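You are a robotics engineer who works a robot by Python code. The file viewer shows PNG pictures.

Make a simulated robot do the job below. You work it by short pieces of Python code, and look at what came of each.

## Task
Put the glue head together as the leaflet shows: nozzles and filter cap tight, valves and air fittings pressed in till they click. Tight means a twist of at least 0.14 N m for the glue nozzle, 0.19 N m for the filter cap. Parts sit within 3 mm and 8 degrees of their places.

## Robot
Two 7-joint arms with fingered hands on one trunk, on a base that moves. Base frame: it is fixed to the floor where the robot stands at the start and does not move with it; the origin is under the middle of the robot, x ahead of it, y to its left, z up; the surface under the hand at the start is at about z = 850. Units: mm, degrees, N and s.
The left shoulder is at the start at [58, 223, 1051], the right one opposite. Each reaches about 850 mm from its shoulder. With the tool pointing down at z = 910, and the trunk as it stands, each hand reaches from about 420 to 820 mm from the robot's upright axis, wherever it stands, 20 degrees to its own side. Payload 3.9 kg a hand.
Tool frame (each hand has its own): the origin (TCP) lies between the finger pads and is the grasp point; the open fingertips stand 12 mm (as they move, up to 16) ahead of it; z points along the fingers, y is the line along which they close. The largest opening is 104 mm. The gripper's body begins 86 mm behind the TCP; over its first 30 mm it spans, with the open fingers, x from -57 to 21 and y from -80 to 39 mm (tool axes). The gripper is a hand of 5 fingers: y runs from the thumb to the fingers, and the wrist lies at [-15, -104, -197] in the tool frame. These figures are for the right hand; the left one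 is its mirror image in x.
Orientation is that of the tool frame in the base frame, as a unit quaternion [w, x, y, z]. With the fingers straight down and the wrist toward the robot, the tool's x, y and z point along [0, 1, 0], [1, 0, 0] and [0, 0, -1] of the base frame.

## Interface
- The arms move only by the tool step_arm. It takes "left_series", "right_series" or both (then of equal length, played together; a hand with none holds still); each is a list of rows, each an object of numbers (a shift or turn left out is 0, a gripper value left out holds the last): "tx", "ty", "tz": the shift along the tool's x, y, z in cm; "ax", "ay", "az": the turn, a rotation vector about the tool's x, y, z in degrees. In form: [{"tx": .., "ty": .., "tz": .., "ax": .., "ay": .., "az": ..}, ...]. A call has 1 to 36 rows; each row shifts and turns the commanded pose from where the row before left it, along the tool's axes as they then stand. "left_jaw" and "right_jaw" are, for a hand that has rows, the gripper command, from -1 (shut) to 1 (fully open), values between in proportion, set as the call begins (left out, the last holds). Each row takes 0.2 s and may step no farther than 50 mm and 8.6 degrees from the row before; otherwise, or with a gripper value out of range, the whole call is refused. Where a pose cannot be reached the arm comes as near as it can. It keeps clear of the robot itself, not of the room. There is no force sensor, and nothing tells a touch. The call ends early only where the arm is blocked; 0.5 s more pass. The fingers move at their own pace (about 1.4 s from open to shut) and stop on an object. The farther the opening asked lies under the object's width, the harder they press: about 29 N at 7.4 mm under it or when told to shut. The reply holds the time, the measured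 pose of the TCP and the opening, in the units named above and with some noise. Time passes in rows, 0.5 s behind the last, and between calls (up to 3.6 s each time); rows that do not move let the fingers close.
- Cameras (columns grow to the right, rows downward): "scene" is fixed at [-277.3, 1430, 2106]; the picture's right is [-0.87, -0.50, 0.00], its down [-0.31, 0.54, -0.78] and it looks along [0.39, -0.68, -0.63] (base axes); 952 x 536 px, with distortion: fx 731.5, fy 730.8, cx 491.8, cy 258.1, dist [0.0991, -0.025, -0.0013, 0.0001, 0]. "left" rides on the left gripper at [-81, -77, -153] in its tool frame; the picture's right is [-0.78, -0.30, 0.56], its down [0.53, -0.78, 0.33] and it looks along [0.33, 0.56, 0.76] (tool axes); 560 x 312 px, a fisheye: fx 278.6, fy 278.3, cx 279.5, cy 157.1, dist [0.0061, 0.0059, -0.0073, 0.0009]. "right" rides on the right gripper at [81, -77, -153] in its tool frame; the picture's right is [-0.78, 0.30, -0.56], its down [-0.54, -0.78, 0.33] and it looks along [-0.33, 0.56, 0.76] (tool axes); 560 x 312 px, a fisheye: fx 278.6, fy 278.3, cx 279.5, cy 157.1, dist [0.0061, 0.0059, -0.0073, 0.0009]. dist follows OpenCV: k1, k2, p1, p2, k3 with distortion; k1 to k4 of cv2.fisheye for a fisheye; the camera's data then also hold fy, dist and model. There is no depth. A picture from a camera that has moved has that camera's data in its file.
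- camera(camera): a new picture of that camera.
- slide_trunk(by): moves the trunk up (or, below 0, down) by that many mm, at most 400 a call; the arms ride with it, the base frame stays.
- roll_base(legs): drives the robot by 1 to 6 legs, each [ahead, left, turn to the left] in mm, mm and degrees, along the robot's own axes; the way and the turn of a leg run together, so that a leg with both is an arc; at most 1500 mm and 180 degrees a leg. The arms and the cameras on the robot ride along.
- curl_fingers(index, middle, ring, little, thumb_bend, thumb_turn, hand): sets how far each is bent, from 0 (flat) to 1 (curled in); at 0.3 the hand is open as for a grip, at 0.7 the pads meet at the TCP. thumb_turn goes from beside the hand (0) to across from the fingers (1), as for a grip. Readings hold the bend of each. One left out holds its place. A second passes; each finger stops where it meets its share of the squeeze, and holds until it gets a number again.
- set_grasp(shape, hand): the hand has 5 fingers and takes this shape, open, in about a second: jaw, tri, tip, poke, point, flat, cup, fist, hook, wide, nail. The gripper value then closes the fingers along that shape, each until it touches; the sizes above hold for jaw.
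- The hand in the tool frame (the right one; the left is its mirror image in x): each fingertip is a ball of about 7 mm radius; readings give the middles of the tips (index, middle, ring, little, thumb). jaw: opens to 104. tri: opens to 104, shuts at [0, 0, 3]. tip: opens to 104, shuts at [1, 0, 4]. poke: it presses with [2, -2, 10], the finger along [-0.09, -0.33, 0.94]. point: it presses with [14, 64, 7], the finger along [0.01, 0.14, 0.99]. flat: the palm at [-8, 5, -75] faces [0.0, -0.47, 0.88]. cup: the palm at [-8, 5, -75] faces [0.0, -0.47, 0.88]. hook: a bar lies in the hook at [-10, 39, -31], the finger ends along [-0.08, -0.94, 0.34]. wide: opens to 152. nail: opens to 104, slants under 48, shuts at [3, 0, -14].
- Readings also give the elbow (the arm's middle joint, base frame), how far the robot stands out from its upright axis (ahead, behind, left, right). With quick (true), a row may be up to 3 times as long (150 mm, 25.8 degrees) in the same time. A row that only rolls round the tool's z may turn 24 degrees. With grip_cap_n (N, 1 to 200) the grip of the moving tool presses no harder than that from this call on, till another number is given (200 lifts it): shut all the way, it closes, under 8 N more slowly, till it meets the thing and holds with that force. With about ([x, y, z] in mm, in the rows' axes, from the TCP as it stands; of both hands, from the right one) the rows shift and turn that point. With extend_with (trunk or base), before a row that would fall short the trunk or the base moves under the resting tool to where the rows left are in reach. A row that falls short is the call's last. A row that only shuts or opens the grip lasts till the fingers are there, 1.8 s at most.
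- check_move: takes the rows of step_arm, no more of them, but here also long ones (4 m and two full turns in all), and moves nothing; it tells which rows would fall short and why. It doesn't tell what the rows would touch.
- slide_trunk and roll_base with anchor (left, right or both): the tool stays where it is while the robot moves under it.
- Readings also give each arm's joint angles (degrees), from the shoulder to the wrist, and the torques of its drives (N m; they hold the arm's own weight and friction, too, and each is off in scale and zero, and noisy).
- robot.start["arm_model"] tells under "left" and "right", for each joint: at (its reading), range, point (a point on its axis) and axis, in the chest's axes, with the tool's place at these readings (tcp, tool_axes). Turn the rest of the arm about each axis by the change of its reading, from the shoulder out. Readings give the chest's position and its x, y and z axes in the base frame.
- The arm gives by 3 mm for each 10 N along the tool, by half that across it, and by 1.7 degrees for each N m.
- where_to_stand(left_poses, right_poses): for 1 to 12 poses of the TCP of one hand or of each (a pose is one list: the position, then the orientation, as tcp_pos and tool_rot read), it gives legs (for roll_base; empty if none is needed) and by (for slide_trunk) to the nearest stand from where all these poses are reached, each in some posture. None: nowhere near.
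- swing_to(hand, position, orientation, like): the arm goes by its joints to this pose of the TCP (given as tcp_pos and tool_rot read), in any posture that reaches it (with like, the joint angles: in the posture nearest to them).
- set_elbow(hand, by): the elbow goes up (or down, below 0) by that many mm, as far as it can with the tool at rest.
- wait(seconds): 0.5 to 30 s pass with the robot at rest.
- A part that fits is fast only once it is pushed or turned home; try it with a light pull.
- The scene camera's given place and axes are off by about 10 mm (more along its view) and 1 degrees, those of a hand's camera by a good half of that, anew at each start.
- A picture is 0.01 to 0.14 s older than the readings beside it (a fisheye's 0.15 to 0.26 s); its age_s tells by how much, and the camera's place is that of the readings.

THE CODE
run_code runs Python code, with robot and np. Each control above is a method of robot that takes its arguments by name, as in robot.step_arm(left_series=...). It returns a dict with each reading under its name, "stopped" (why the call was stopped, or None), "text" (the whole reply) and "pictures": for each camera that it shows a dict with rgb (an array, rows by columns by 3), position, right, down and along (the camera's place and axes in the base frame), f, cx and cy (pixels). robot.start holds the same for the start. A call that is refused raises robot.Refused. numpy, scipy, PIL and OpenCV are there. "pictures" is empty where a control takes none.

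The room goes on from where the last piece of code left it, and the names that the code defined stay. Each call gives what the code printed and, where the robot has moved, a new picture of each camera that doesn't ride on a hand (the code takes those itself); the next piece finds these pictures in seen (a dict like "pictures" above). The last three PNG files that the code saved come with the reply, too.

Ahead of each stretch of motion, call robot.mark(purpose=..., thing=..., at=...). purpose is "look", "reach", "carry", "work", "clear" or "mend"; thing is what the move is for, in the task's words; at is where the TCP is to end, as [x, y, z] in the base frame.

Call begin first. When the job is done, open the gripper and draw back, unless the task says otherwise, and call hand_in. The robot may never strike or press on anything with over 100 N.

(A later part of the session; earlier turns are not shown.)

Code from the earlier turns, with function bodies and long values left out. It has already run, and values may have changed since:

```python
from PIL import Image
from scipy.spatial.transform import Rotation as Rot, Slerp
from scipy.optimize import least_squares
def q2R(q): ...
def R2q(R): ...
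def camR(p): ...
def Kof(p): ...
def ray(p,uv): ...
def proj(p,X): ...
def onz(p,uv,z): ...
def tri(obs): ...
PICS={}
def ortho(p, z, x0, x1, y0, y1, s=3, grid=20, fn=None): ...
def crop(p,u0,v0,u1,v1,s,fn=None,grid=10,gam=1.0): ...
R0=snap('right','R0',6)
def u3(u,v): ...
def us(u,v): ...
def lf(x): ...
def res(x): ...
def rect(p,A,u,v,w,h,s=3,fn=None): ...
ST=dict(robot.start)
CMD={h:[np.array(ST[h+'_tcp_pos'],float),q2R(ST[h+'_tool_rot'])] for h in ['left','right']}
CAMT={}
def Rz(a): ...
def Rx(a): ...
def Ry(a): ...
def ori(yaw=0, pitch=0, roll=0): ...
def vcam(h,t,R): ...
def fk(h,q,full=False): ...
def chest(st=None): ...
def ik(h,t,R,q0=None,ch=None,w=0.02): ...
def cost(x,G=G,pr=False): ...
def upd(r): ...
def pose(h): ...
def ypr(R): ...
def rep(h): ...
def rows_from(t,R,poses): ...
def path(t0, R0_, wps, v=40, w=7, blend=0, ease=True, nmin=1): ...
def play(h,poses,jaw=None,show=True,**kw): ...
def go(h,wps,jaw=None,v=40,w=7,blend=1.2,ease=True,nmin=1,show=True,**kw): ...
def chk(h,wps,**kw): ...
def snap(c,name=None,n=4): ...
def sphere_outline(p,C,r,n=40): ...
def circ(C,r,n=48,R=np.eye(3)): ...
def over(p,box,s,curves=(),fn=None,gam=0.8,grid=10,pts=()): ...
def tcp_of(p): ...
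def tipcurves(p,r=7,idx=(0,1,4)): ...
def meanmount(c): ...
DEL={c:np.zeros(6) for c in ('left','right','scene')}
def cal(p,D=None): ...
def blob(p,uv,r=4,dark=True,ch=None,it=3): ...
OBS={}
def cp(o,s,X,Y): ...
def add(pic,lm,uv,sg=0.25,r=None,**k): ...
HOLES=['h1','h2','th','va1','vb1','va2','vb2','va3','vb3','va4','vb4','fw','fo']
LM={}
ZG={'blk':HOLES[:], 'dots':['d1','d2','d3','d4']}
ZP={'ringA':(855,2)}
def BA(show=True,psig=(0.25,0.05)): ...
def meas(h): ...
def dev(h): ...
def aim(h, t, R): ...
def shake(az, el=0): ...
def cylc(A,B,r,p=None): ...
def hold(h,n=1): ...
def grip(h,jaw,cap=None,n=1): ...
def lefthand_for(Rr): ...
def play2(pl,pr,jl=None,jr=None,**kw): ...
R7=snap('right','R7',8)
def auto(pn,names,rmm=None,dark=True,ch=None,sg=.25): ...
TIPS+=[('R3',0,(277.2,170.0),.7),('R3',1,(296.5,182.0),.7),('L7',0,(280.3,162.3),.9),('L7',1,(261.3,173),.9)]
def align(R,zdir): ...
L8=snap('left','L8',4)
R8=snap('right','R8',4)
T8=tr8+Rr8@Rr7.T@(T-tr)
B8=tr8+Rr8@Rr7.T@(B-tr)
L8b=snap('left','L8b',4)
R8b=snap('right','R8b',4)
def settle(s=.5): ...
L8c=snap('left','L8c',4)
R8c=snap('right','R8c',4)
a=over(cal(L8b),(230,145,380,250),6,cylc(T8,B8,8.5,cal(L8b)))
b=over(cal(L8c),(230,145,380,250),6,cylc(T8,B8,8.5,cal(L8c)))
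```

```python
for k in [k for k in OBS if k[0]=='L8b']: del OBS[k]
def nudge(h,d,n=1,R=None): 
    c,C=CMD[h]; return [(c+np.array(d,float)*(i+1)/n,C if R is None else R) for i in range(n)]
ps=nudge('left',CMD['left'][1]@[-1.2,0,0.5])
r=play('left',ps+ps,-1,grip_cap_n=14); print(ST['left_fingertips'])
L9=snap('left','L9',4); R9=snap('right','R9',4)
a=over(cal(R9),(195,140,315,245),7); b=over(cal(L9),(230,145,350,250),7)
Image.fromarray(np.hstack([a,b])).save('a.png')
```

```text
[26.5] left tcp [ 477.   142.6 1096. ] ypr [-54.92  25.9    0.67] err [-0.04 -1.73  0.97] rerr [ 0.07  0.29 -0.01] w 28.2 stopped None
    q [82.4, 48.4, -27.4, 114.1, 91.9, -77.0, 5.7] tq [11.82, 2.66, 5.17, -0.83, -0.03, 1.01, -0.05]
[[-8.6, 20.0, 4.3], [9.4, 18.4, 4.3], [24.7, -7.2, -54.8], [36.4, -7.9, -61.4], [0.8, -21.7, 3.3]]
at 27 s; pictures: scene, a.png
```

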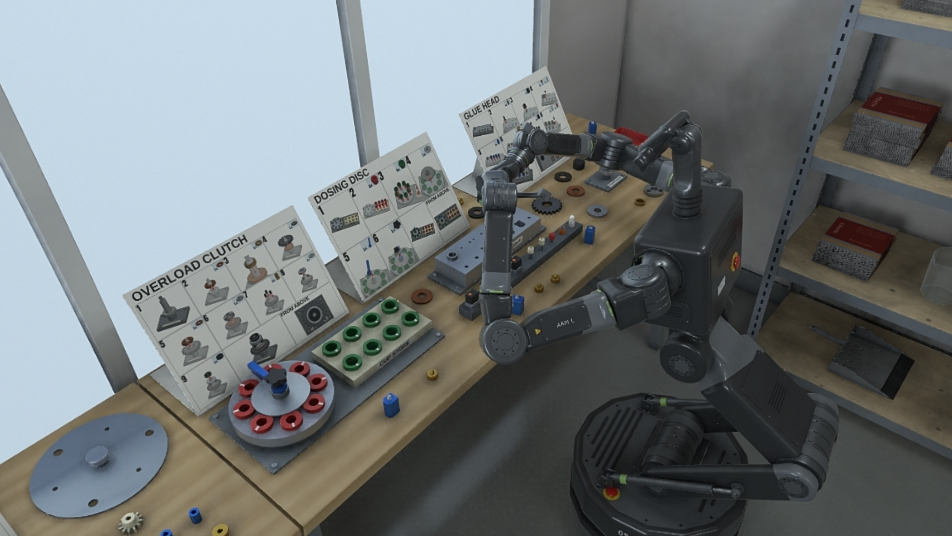

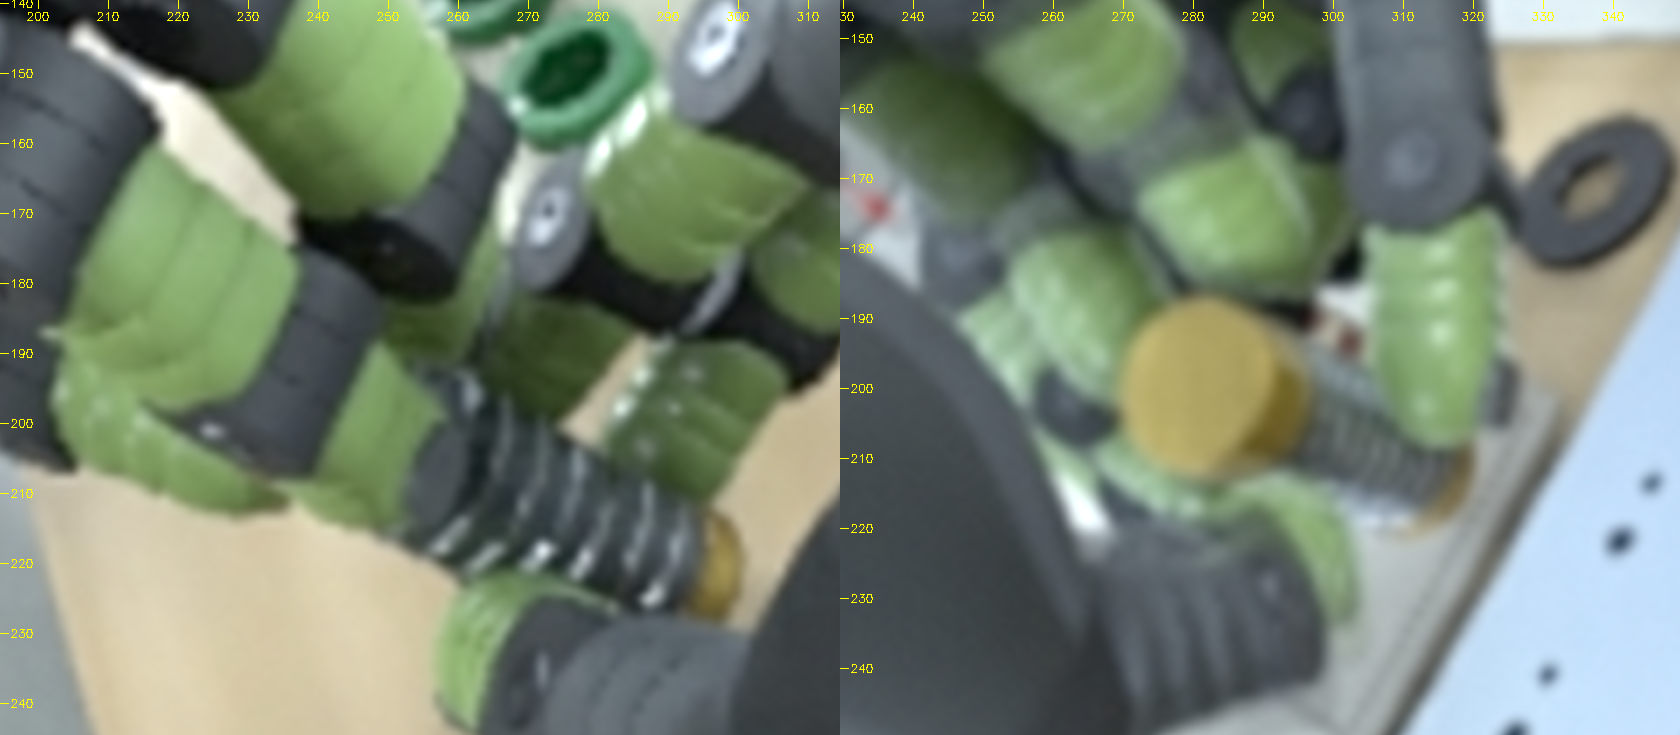

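```python
settle(); rep('left'); print(ST['left_fingertips'],ST['right_fingertips'])
L9=snap('left','L9',4); R9=snap('right','R9',4)
a=over(cal(R9),(195,140,315,245),7); b=over(cal(L9),(230,145,350,250),7)
Image.fromarray(np.hstack([a,b])).save('a.png')
```

```text
[27.6] left tcp [ 477.2  142.5 1095.8] ypr [-54.92  25.9    0.67] err [ 0.16 -1.83  0.77] rerr [ 0.07  0.29 -0.01] w 12.8 stopped None
    q [82.4, 48.4, -27.4, 114.1, 91.8, -76.9, 5.7] tq [12.02, 2.16, 5.39, -0.37, 0.06, 0.92, -0.04]
[[-7.6, 11.7, 4.2], [9.1, 11.0, 4.3], [24.3, -6.7, -58.4], [35.3, -7.7, -64.4], [0.4, -14.3, 1.6]] [[9.0, 10.2, 3.5], [-8.4, 11.3, 4.0], [-25.3, -4.4, -65.4], [-36.9, -5.0, -69.9], [0.1, -16.1, 2.7]]
at 28 s; pictures: scene, a.png
```

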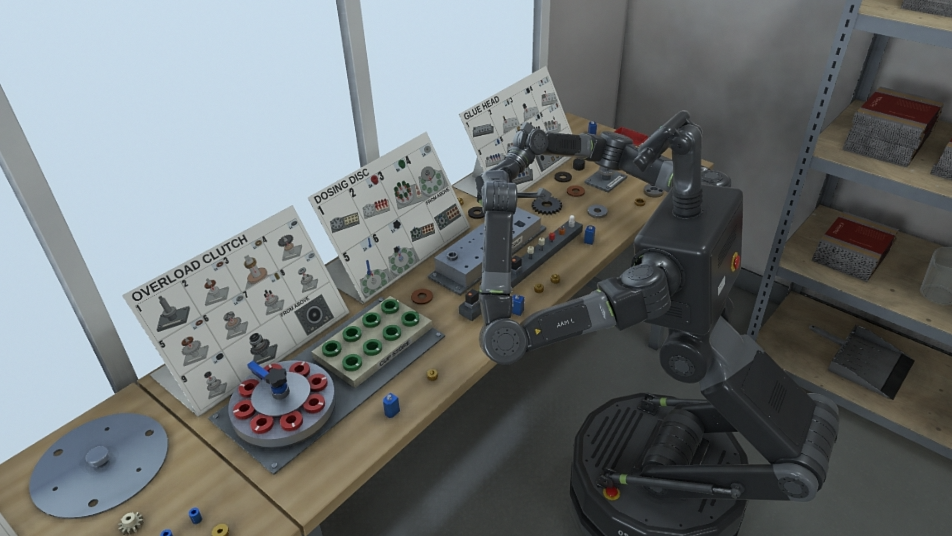

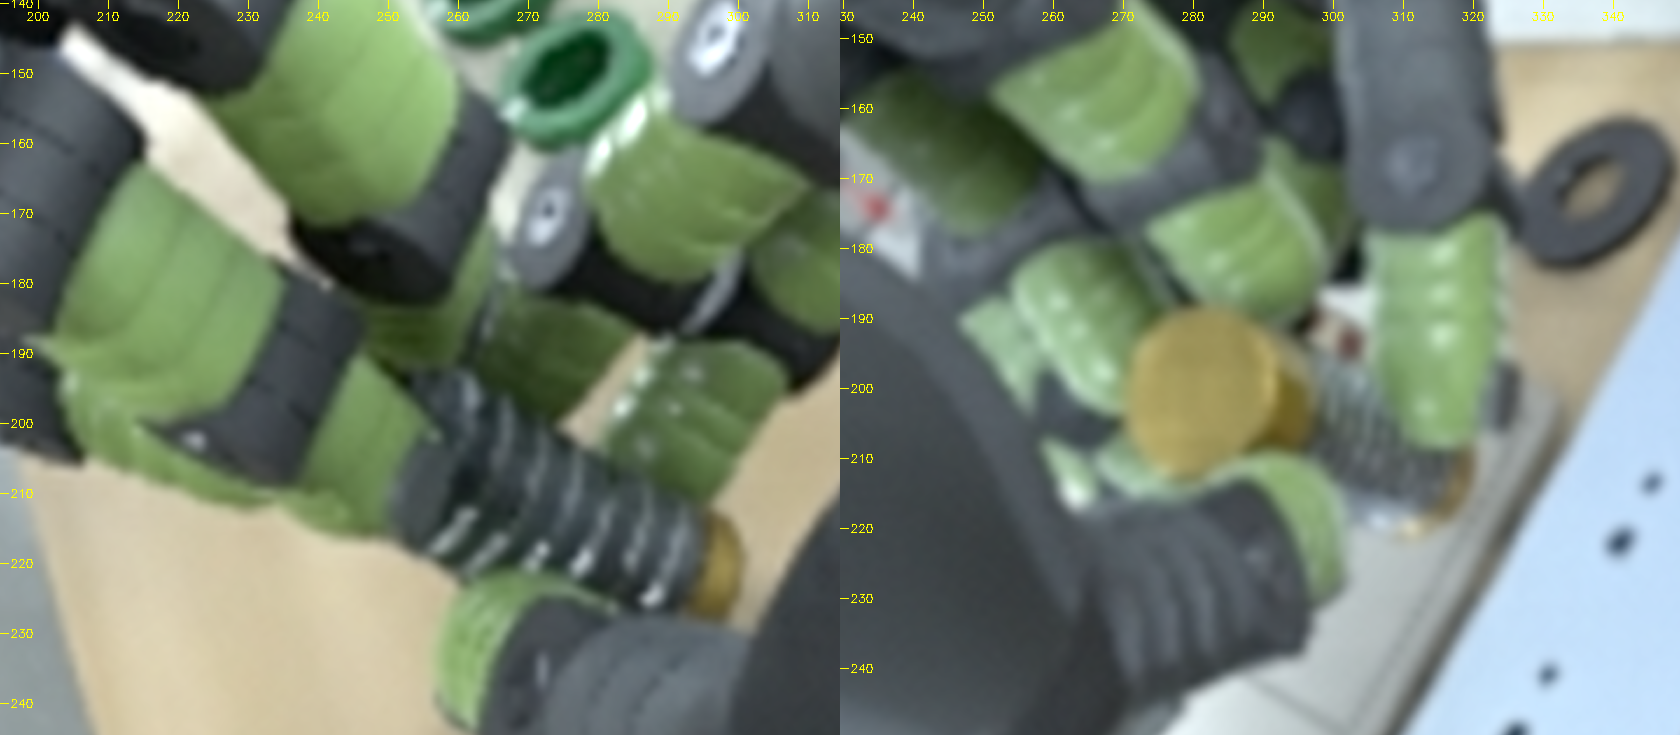

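```python
robot.mark(purpose='clear',thing='filter',at=CMD['right'][0].tolist())
grip('right',0.25)
L10=snap('left','L10',6); R10=snap('right','R10',6); print(ST['left_fingertips'],ST['left_width'])
tl,Rl_=tcp_of(L10)
def tool2(p,x): t,R=tcp_of(p); return t+np.array(x,float)@R.T
Tt=np.array([0,0,-1.5]); Bt=np.array([0,0,46.5])
a=over(cal(R10),(220,165,320,245),9,cylc(tool2(L10,Tt),tool2(L10,Bt),8.5,cal(R10)),grid=5); b=over(cal(L10),(245,165,345,245),9,cylc(tool2(L10,Tt),tool2(L10,Bt),8.5,cal(L10)),grid=5)
Image.fromarray(np.hstack([a,b])).save('a.png')
```

```text
[29.4] grip right 65.2 [[9.0, 39.0, 4.4], [-9.2, 38.9, 3.9], [-0.7, -42.1, 2.8]] None
[[-9.9, 11.8, 3.4], [9.1, 11.0, 4.3], [24.9, -3.1, -65.9], [37.5, -6.2, -70.1], [0.4, -14.3, 1.6]] 11.2
at 29 s; pictures: scene, a.png
```

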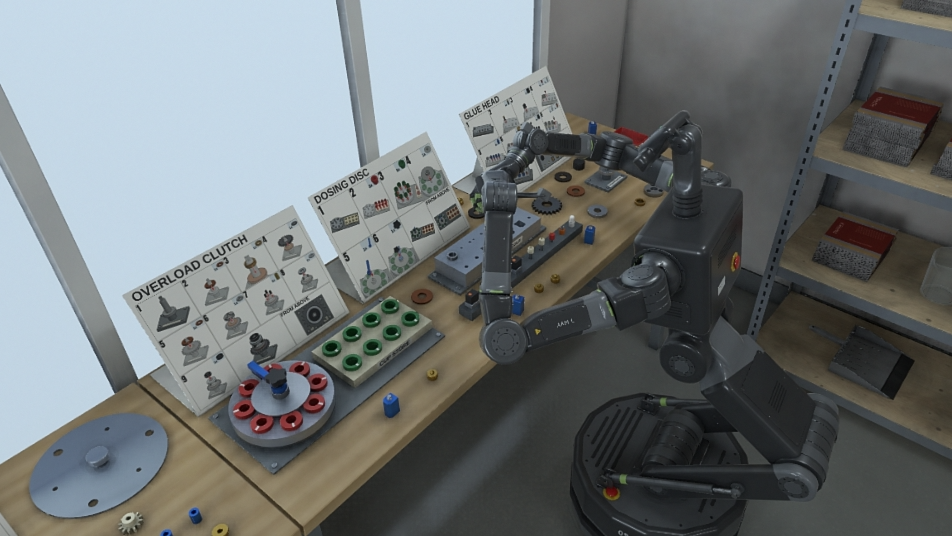

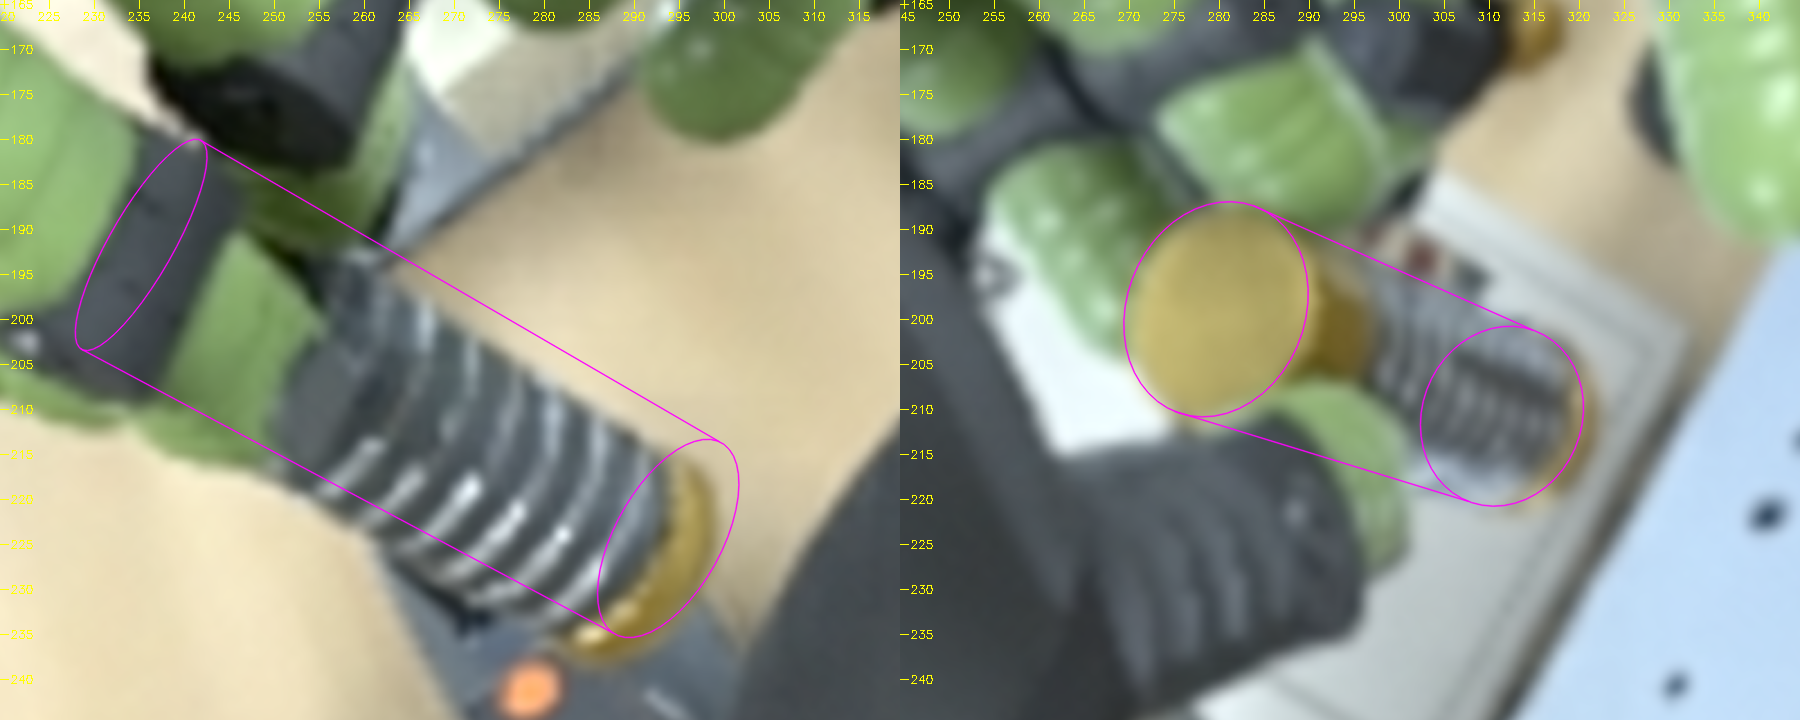

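```python
print(LM['boss'],LM['cap'])
robot.mark(purpose='carry',thing='filter',at=[594,181,974])
cr,Cr=CMD['right']; cl,Cl=CMD['left']
pr=path(cr,Cr,[(cr-Cr[:,2]*55,Cr),(np.array([510,-200,1060.]),ori(-15,0,25)),(np.array([530,-475,965.]),ori(-65))],v=36,w=7,blend=2)
t,R=aim('left',[LM['boss'][0],LM['boss'][1],974],ori(-50))
pl=hold('left',3)+path(cl,Cl,[(t+[-10,-3,35],ori(-50,3)),(t,R)],v=18,w=4,blend=2)
pr+=[pr[-1]]*2; print(len(pl),len(pr))
play2(pl,pr,jr=0.25)
L11=snap('left','L11',6); R11=snap('right','R11',6)
crop(L11,0,0,560,312,3,'a.png',20); crop(R11,0,0,560,312,3,'b.png',20)
```

```text
[595.65 180.97 911.86] [ 536.21 -476.98  868.7 ]
15 22
[34.7] left tcp [595.  181.3 974.2] ypr [-50.12   0.25   0.03] err [-0.82 -1.92  1.61] rerr [-0.28  0.03 -0.21] w 11.9 stopped None
    q [86.8, 37.1, -45.3, 83.6, 80.6, -88.0, -10.7] tq [15.89, 1.88, 6.28, 1.41, 0.26, 0.68, -0.07]
[34.7] right tcp [ 531.6 -475.3  966.7] ypr [-64.93  -0.09   0.14] err [ 1.6 -0.3  1.7] rerr [ 0.14 -0.09  0.07] w 65.5 stopped None
    q [115.0, 65.6, -90.0, 93.9, 59.4, -103.0, 85.0] tq [13.56, -2.62, 6.11, -0.43, -0.66, 0.04, 0.01]
at 35 s; pictures: scene, a.png, b.png
```

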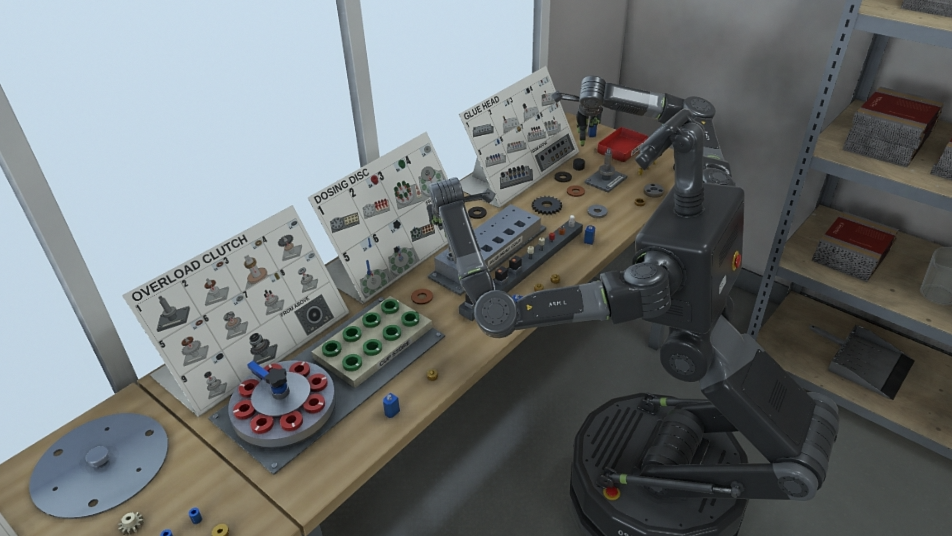

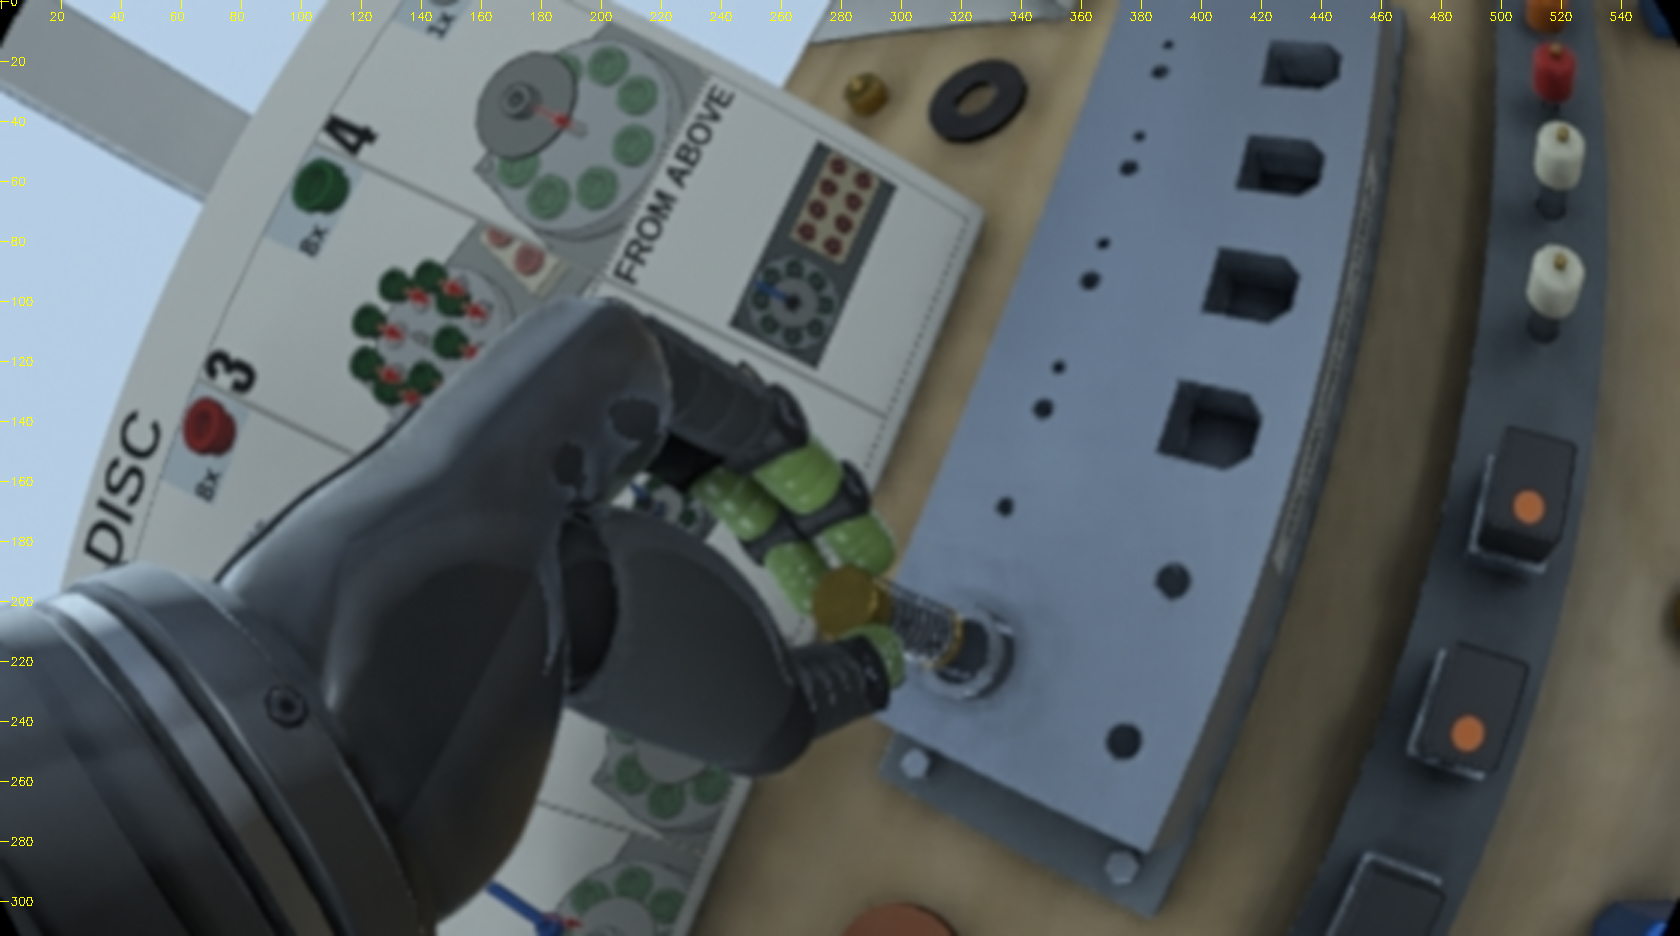

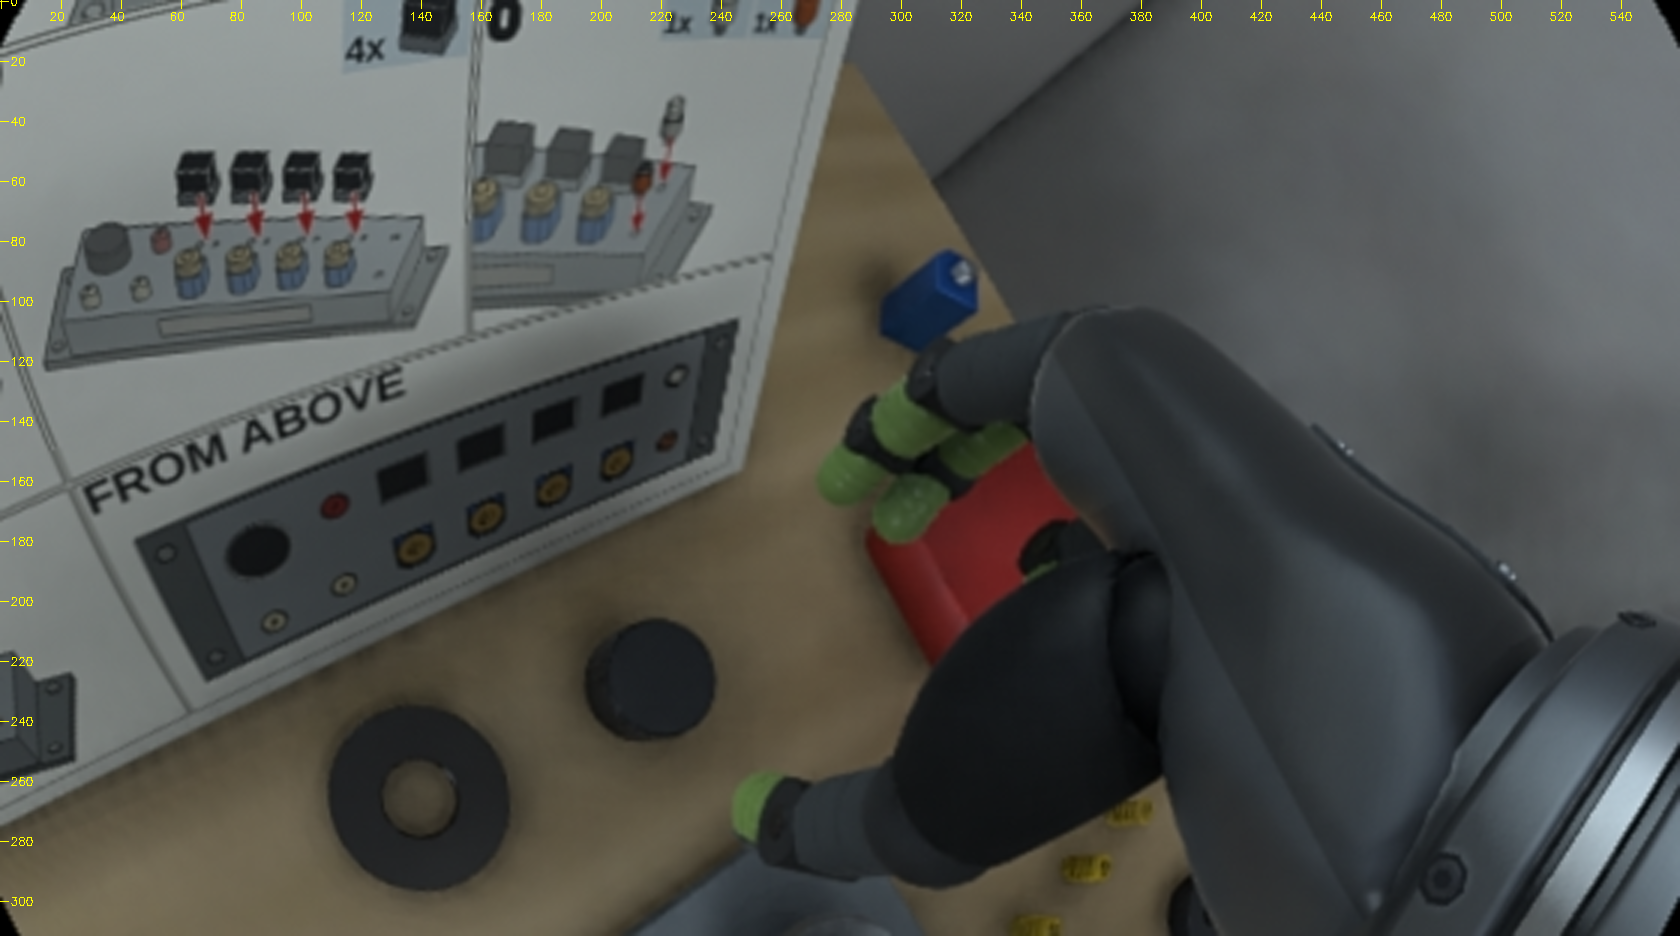

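```python
PSIG={n:(3,.5) for n in ('R1','R2','R4','R5','R7','L7','L8','L8b')}
def BA(show=True,psig=(0.7,0.08)):
    names=sorted({l for (_,l) in OBS}); pics=sorted({p for (p,_) in OBS})
    for l in names:
        if l not in LM:
            o=[(cal(PICS[p]),v[0]) for (p,k),v in OBS.items() if k==l]
            LM[l]=tri(o)[0] if len(o)>1 else onz(o[0][0],o[0][1],ZP.get(l,(900,))[0])[0]
    cams=['left','right']; zs=list(ZG)
    x0=np.r_[np.concatenate([DEL[c] for c in cams]),np.concatenate([LM[l] for l in names]),[np.mean([LM[l][2] for l in ZG[z] if l in LM]) for z in zs],np.concatenate([PE.get(p,np.zeros(6)) for p in pics])]
    ix={l:i for i,l in enumerate(names)}; byp={p:[(l,v) for (q,l),v in OBS.items() if q==p] for p in pics}
    SG=np.array([np.repeat(PSIG.get(p,psig),3) for p in pics]); nl=3*len(names)
    base={p:(PICS[p]['position'],camR(PICS[p]))+tcp_of(PICS[p]) for p in pics}
    arr={p:(np.array([ix[l] for l,_ in byp[p]]),np.array([v[0] for _,v in byp[p]]),np.array([v[1] for _,v in byp[p]])) for p in pics}
    kk=R0['dist']
    def pj(c):
        r=np.hypot(c[:,0],c[:,1])+1e-12; t=np.arctan2(r,c[:,2]); td=t*(1+kk[0]*t**2+kk[1]*t**4+kk[2]*t**6+kk[3]*t**8)/r
        return np.stack([278.6*td*c[:,0]+279.5,278.3*td*c[:,1]+157.1],1)
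    tipc=[(PICS[pn]['cam'],(PICS[pn]['tips'][i]-CAMT[PICS[pn]['cam']][0])@CAMT[PICS[pn]['cam']][1]) for pn,i,_,_ in TIPS]
    def f(x,lab=None):
        D={c:x[6*i:6*i+6] for i,c in enumerate(cams)}; X=x[12:12+nl].reshape(-1,3); Z=x[12+nl:][:len(zs)]; E=x[-6*len(pics):].reshape(-1,6)
        DR={c:Rot.from_rotvec(np.radians(D[c][3:])).as_matrix() for c in cams}; ER=Rot.from_rotvec(np.radians(E[:,3:])).as_matrix()
        r=[D[c]/np.array([4,4,4,.5,.5,.5]) for c in cams]+[(E/SG).ravel()]
        for j,pn in enumerate(pics):
            pos,Rc,t,Rt=base[pn]; c=PICS[pn]['cam']; ii,uv,sg=arr[pn]
            P=t+E[j,:3]+ER[j]@(pos+Rc@D[c][:3]-t); M=ER[j]@Rc@DR[c]
            e=pj((X[ii]-P)@M)-uv; r.append((e/sg[:,None]).ravel())
            if lab is not None: lab+=[(pn,l,ee) for (l,_),ee in zip(byp[pn],e)]
        for (pn,i,uv,sg),(c,xc) in zip(TIPS,tipc):
            e=pj(((xc-D[c][:3])@DR[c])[None])[0]-uv; r.append(e/sg)
            if lab is not None: lab.append((pn,'tip%d'%i,e))
        for k,z in enumerate(zs): r.append(np.array([(X[ix[l],2]-Z[k])/.05 for l in ZG[z] if l in ix]))
        r.append(np.array([(X[ix[l],2]-z)/s for l,(z,s) in ZP.items() if l in ix])); r.append((X[:,2]-900)/200)
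        return np.concatenate(r)
    s=least_squares(f,x0,loss='soft_l1',f_scale=2,x_scale='jac',max_nfev=25)
    for i,c in enumerate(cams): DEL[c]=s.x[6*i:6*i+6].copy()
    for l in names: LM[l]=s.x[12+3*ix[l]:][:3].copy()
    for p,e in zip(pics,s.x[-6*len(pics):].reshape(-1,6)): PE[p]=e.copy()
    lab=[]; f(s.x,lab); sd=np.sqrt(np.diag(np.linalg.pinv(s.jac.T@s.jac)))
    if show:
        print('left',DEL['left'],sd[:6]); print('right',DEL['right'],sd[6:12]); print('Z',dict(zip(zs,s.x[12+nl:][:len(zs)].round(1).tolist())),sd[12+nl:][:len(zs)])
        print('rms',np.sqrt(np.mean([e@e for _,l,e in lab if l[:3]!='tip'])).round(2),'big',[(a,b,e.round(1).tolist()) for a,b,e in lab if np.linalg.norm(e)>(0.8 if b[:3]!='tip' else 2.2)])
        if show>1:
            for p in pics: print(p,PE[p],'reading-cam',PICS[p]['tcp']-base[p][2])
    return s
PE={}
def nameof(p): return next((n for n,q in PICS.items() if q is p),None)
def tcpw(p):
    t,R=tcp_of(p); e=PE.get(nameof(p),np.zeros(6)); return t+e[:3],Rot.from_rotvec(np.radians(e[3:])).as_matrix()@R
def cal(p,D=None):
    d=(D or DEL)[p['cam']]; q=dict(p); R=camR(p)
    P=p['position']+R@d[:3]; M=R@Rot.from_rotvec(np.radians(d[3:])).as_matrix()
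    e=PE.get(nameof(p))
    if e is not None:
        t,_=tcp_of(p); ER=Rot.from_rotvec(np.radians(e[3:])).as_matrix(); P=t+e[:3]+ER@(P-t); M=ER@M
    q['position']=P; q['right'],q['down'],q['along']=M.T; q['raw']=p
    return q
def tool2(p,x): t,R=tcpw(p); return t+np.array(x,float)@R.T
def totool(p,X): t,R=tcpw(p); return (np.array(X,float)-t)@R
auto('L11',HOLES[:-2]); auto('L11',['d3','d4'],dark=False,ch=[1,0,-.5])
auto('L8c',['h2']); auto('L8c',['d4'],dark=False,ch=[1,0,-.5]); add('L8c','boss',u3(901,893),.5)
auto('L10',HOLES[2:]); 
add('L11','w1',u3(1559,261),.4,r=4,dark=True,ch=[0,0,1]); add('L11','w2',u3(1561,133),.4,r=3.5,dark=True,ch=[0,0,1]); add('R0','w1',cp((60,70),7,647,1130),.4); add('R0','w2',cp((60,70),7,826,1268),.4)
add('L8c','w1',u3(1319,648),.4,r=3,dark=True,ch=[0,0,1]); add('L8c','w2',u3(1350,549),.4,r=3,dark=True,ch=[0,0,1]); add('L0','w1',cp((380,0),9,1606,768),.5)
add('R11','cap',u3(660,671),.4); add('R11','ringC',u3(420,797),.5); add('R1','ringC',u3(551,788),.5); add('L8c','ringC',u3(1245,210),.7)
add('L11','ringB',u3(978,98),.6); add('R0','ringB',u3(787,478),.5); add('L8c','ringB',u3(1018,514),.7)
TIPS+=[('R11',0,(281.7,158.3),.7),('R11',1,(299.8,170.8),.7)]
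s=BA(2)
for l in ['boss','cap','h1','h2','th','va1','va4','fw','fo','w1','w2','ringA','ringB','ringC']: print(l,LM[l])
p=cal(L11); Bs=LM['boss']
over(p,(260,175,360,245),16,[circ(Bs,9.5),circ(Bs,13.5),circ([Bs[0],Bs[1],LM['h1'][2]],13.5)]+[(c,1) for c in cylc(tool2(L11,Tt),tool2(L11,Bt),8.5)],'a.png',grid=5)
```

```text
h1 [0.4 4.2]; h2 [1.  3.7]; th [0.7 3. ]; va1 [0.9 2.8]; vb1 [0.9 2.6]; va2 [1.1 2.4]; vb2 [1.2 2.2]; va3 [1.4 2. ]; vb3 [1.2 1.8]; va4 [1.4 1.6]; vb4 [1.6 1.6]; 
d3 [0.3 5.1]; d4 [1.2 4.6]; 
h2 [ 0.3 -0.4]; 
d4 [ 0.4 -0.3]; 
th [-0.7 -0.2]; va1 [-0.7 -0.1]; vb1 [-0.4 -0.1]; va2 [-0.6 -0. ]; vb2 [-0.6  0. ]; va3 [-0.6  0.1]; vb3 [-0.5  0. ]; va4 [-0.4  0. ]; vb4 [-0.3  0.4]; fw [-0.4  0.2]; fo [-0.3  0.1]; 
left [-2.3   3.84 -6.44 -0.35  0.42  0.  ] [0.59 0.67 0.91 0.15 0.12 0.11]
right [ 0.31 -0.16  4.75  0.    0.24  0.14] [0.7  0.61 0.98 0.16 0.18 0.14]
Z {'blk': 902.7, 'dots': 912.8} [1.35 1.26]
rms 0.3 big [('L8c', 'boss', [-1.3, -0.1]), ('L8c', 'ringB', [-1.3, 0.2]), ('R0', 'd1', [0.5, 0.7]), ('R0', 'cap', [0.4, 1.1]), ('L0', 'tip4', [0.8, -2.1])]
L0 [-1.09  0.21  0.11 -0.01  0.03 -0.11] reading-cam [-0.92  0.59 -1.17]
L10 [-0.4  -0.18 -0.04 -0.03  0.02  0.  ] reading-cam [ 0.13  0.61 -0.54]
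L11 [ 0.51 -2.25  0.28 -0.01  0.03  0.08] reading-cam [ 0.26 -0.53 -0.19]
L7 [ 0.84 -0.52  0.02  0.02 -0.05 -0.01] reading-cam [ 0.88 -0.07  0.07]
L8c [ 0.57  0.51  0.08  0.02 -0.06  0.02] reading-cam [ 1.37  2.02 -0.02]
R0 [ 0.28  0.68 -0.21 -0.   -0.01 -0.01] reading-cam [ 0.02  0.43 -0.42]
R1 [-1.35 -0.22  2.07 -0.08  0.09  0.12] reading-cam [-1.07 -0.1   0.65]
R11 [ 0.01  0.06 -0.2   0.    0.   -0.  ] reading-cam [-1.44  1.99 -0.34]
R7 [-0.38  0.94 -0.44  0.19 -0.17 -0.03] reading-cam [ 0.59  0.77 -0.4 ]
boss [594.55 181.3  911.6 ]
cap [ 537.05 -479.79  865.51]
h1 [542.26 196.05 902.7 ]
h2 [538.85 149.71 902.7 ]
th [596.5 134.4 902.7]
va1 [591.1  100.78 902.7 ]
va4 [568.16 -41.93 902.7 ]
fw [560.59 -89.43 902.7 ]
fo [506.08 -80.73 902.7 ]
w1 [430.88  48.6  912.64]
w2 [423.1    0.84 912.61]
ringA [610.56 302.75 854.19]
ringB [685.13 -91.99 851.36]
ringC [ 552.27 -395.78  850.51]
at 35 s; pictures: a.png
```

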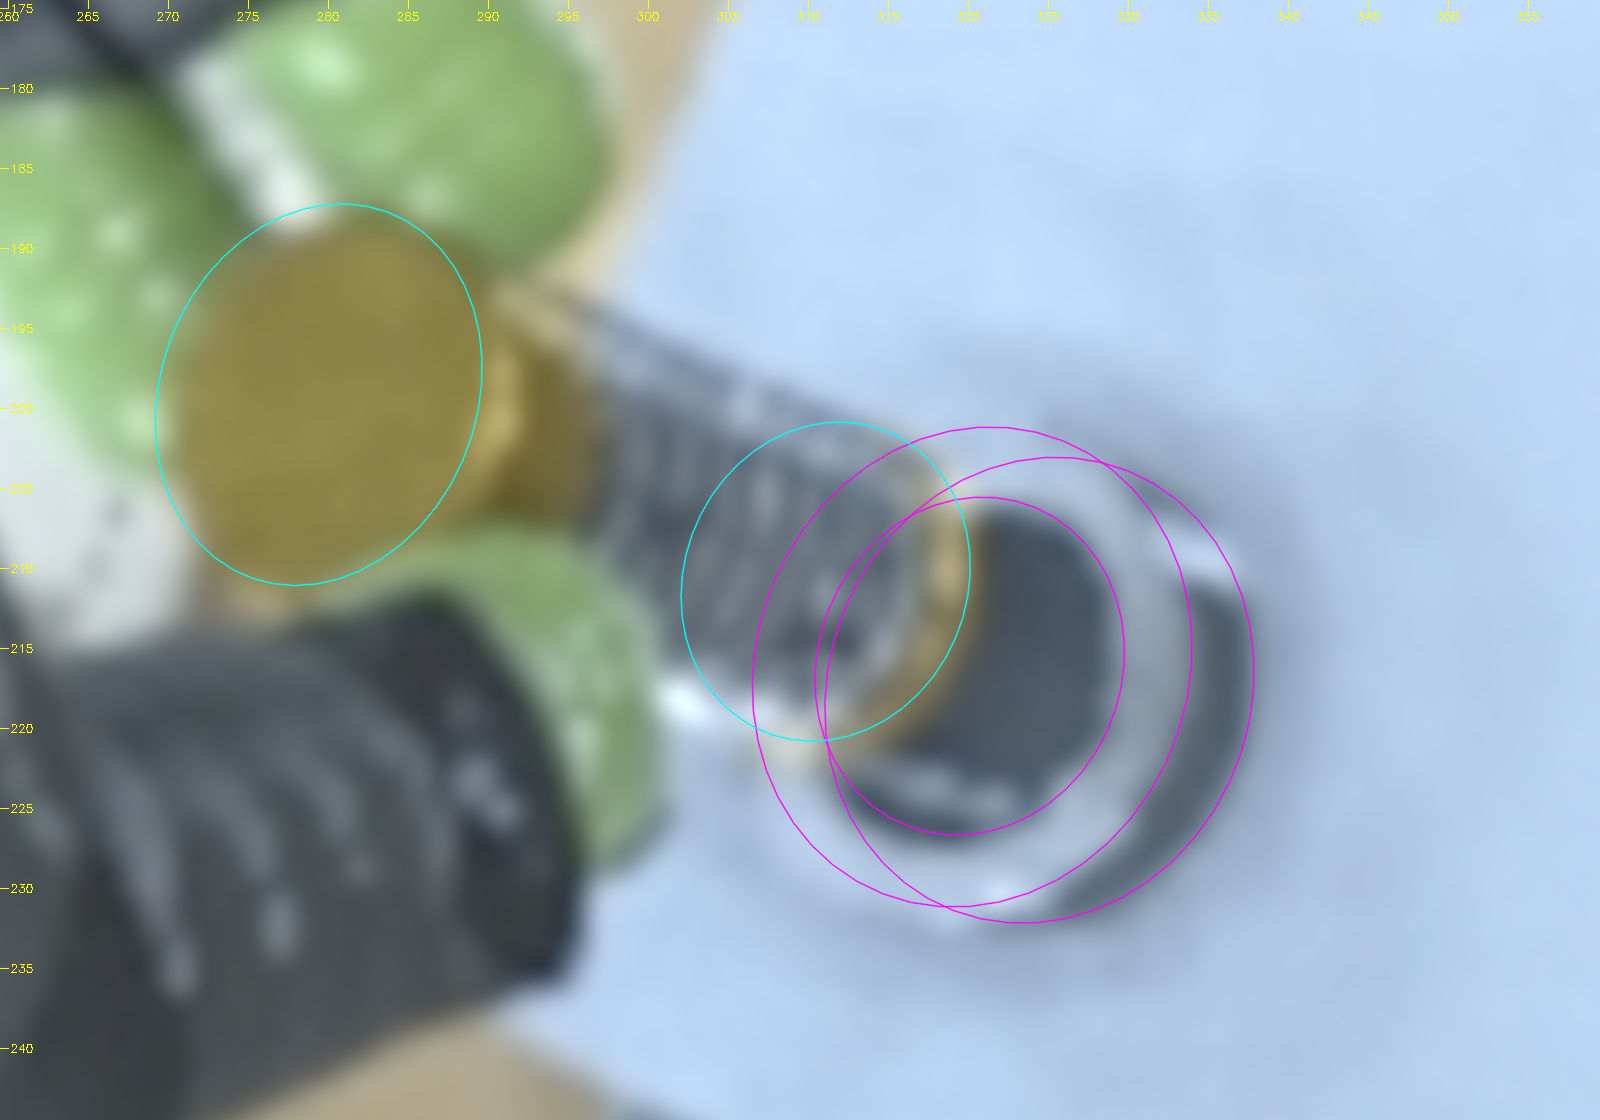

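```python
p=cal(L11)
add('L11','boss',proj(p,LM['boss'])[0]+[-0.4,0.9],.3); s=BA(0); p=cal(L11)
def inhand(pic,uv,z):
    p=cal(pic); t,R=tcpw(pic); o=R.T@(p['position']-t); d=R.T@ray(p,uv)[0]; return o+d*(z-o[2])/d[2]
Tt=inhand(L11,proj(p,tool2(L11,[0,0,-1.5]))[0]+[0.9,0.9],-1.5); Bt=inhand(L11,proj(p,tool2(L11,[0,0,46.5]))[0]+[0.7,0.8],46.5); print(Tt,Bt)
Bw=tool2(L11,Bt); print(Bw,tool2(L11,Tt),LM['boss'])
d=LM['boss']+[0,0,3.5]-Bw; print(d)
def move(h,d,v=8,rest=2,R=None,jaw=None,show=True,**kw):
    c,C=CMD[h]; ps=path(c,C,[(c+np.array(d,float),C if R is None else R)],v=v,w=4); return play(h,ps+[ps[-1]]*rest,jaw,show,**kw)
move('left',d,v=6,rest=1)
L12=snap('left','L12',6); auto('L12',HOLES[:-2]); s=BA(0); p=cal(L12); Bs=LM['boss']; print(PE['L12'],tool2(L12,Bt),Bs)
over(p,(260,175,360,245),14,[circ(Bs,9.5),circ(Bs,13.5)]+[(c,1) for c in cylc(tool2(L12,Tt),tool2(L12,Bt),8.5)],'a.png',grid=5)
```

```text
[-0.43 -0.97 -1.5 ] [-0.31 -0.94 46.5 ]
[594.63 179.96 928.11] [594.3  179.98 976.11] [594.5  181.83 911.91]
[ -0.13   1.87 -12.7 ]
[36.0] left tcp [595.5 184.6 962.7] ypr [-50.01   0.19   0.18] err [-0.18 -0.49  2.81] rerr [-0.13 -0.04 -0.1 ] w 11.5 stopped None
    q [85.1, 37.8, -45.2, 84.6, 80.3, -86.9, -11.1] tq [16.08, 1.24, 6.09, 1.93, 0.24, 0.68, 0.02]
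h1 [ 0.4 -0.2]; h2 [ 0.5 -0.4]; th [ 0.3 -0.4]; va1 [ 0.5 -0.5]; vb1 [ 0.3 -0.4]; va2 [ 0.3 -0.4]; vb2 [ 0.3 -0.4]; va3 [ 0.4 -0.3]; vb3 [ 0.2 -0.5]; va4 [ 0.2 -0.3]; vb4 [ 0.2 -0.3]; 
[ 0.24  0.2  -0.11  0.   -0.   -0.01] [594.04 183.57 915.74] [594.31 181.73 912.11]
at 36 s; pictures: scene, a.png
```

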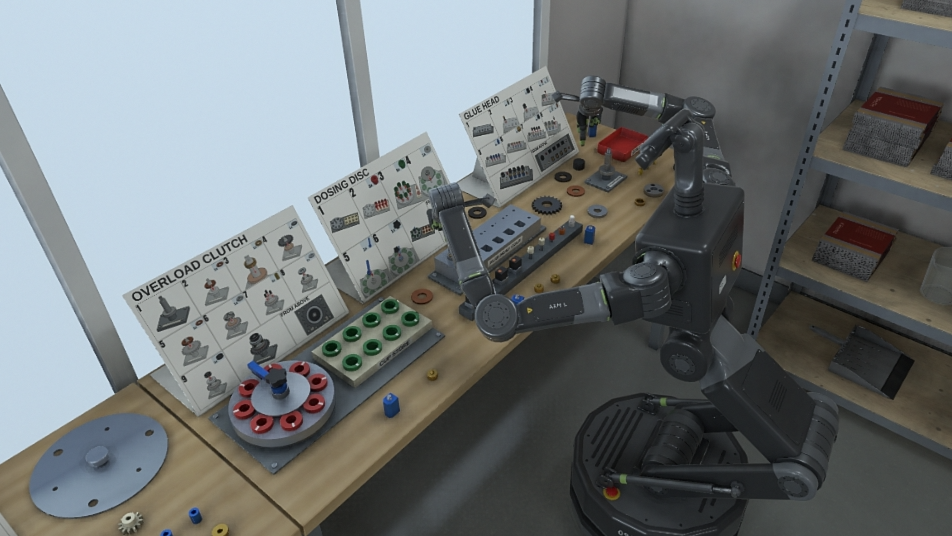

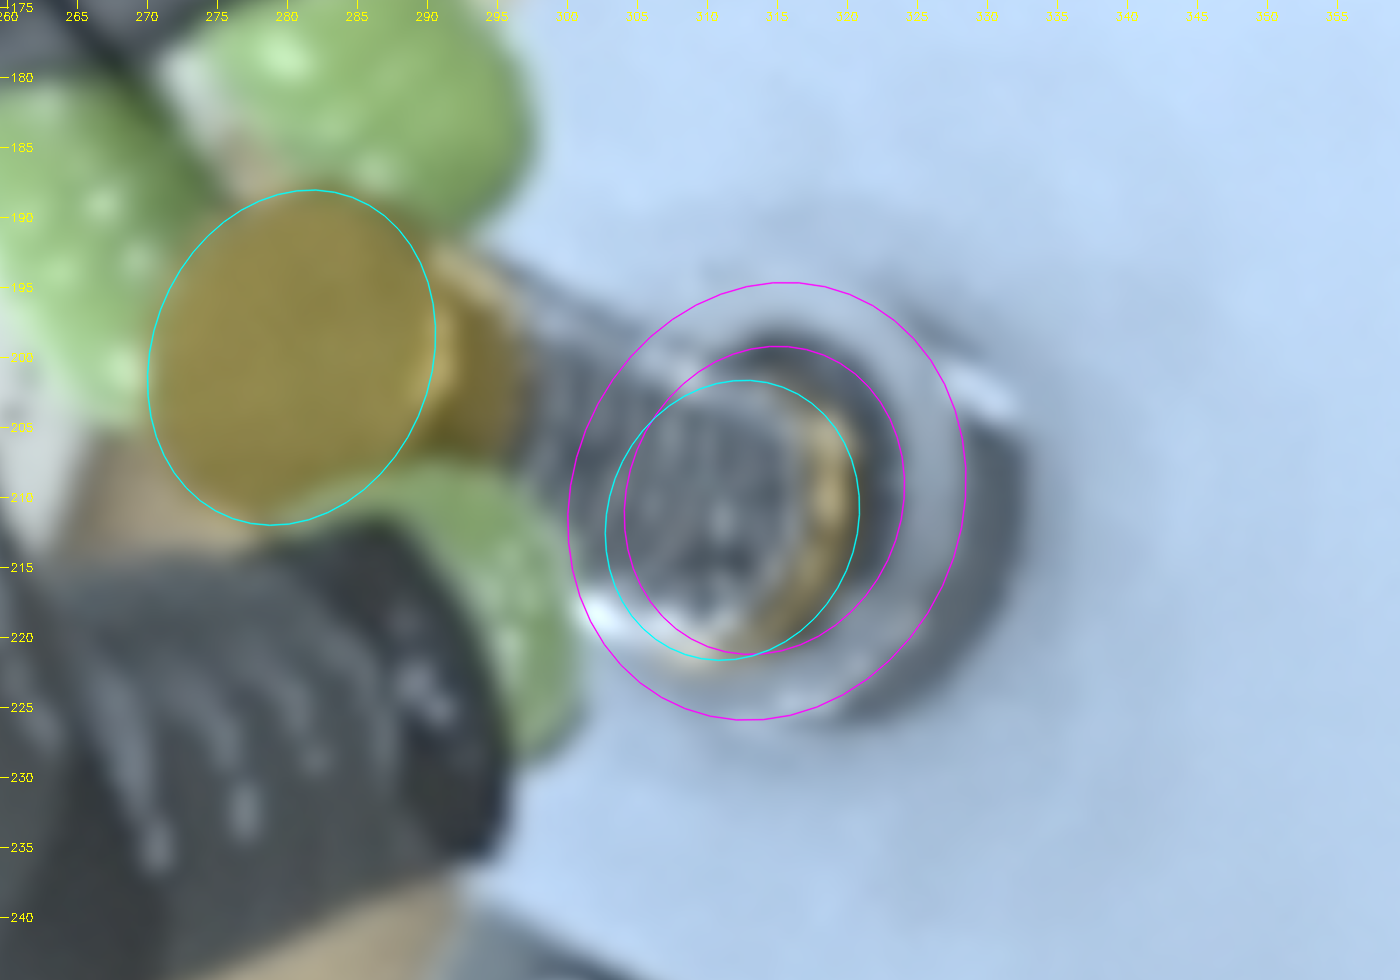

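```python
PSIG['L11']=(2,.2)
def pnp(name,names=None,show=True,sig=(2,.12),loss=2):
    # pose correction of one picture from the known block holes
    p=PICS[name]; o=[(l,v) for (q,l),v in OBS.items() if q==name and l in LM and (names is None or l in names)]
    X=np.array([LM[l] for l,_ in o]); uv=np.array([v[0] for _,v in o]); sg=np.array([v[1] for _,v in o])
    def f(e):
        PE[name]=e; return np.r_[((proj(cal(p),X)-uv)/sg[:,None]).ravel(),e/np.repeat(sig,3)]
    s=least_squares(f,np.zeros(6),loss='soft_l1',f_scale=loss,diff_step=None); PE[name]=s.x
    if show: print('pnp',name,len(o),s.x,'rms',np.sqrt(np.mean((s.fun[:-6].reshape(-1,2)*sg[:,None])**2)).round(2))
def auto(pn,names,rmm=None,dark=True,ch=None,sg=.25,show=False,tol=6):
    p=PICS[pn]; q=cal(p); out=[]
    for n in names:
        uv=proj(q,LM[n])[0]; D=np.linalg.norm(LM[n]-q['position']); 
        rr=(rmm or {'h':5.2,'t':3.4,'f':4,'d':4.5}.get(n[0],3.7 if n[1]=='a' else 2.6))*278.6/D+1.6
        if not(7<uv[0]<552 and 7<uv[1]<304): continue
        b=blob(p,uv,rr+1,dark,ch,2); b=blob(p,b,rr,dark,ch,3)
        if np.all(np.isfinite(b)) and np.linalg.norm(b-uv)<tol: OBS[(pn,n)]=(b,sg); out.append((n,(b-uv).round(1).tolist()))
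    if show: print(out)
move('left',[0.3,-2.1,-1.5],rest=1)
L13=snap('left','L13',6); auto('L13',HOLES[:-2]); pnp('L13'); p=cal(L13); Bs=LM['boss']; print(tool2(L13,Bt),Bs)
over(p,(260,175,360,245),14,[circ(Bs,9.5),circ(Bs,13.5)]+[(c,1) for c in cylc(tool2(L13,Tt),tool2(L13,Bt),8.5)],'a.png',grid=5)
```

```text
[36.5] left tcp [595.3 181.3 961.6] ypr [-50.01   0.19   0.18] err [-0.68 -1.69  3.21] rerr [-0.13 -0.04 -0.1 ] w 10.0 stopped None
    q [85.0, 37.7, -45.3, 84.6, 80.2, -86.8, -11.0] tq [15.89, 1.29, 6.02, 2.02, 0.11, 0.78, 0.01]
pnp L13 10 [-0.23  0.04  0.61 -0.05  0.01  0.01] rms 0.06
[594.09 182.78 915.47] [594.31 181.73 912.11]
at 37 s; pictures: scene, a.png
```

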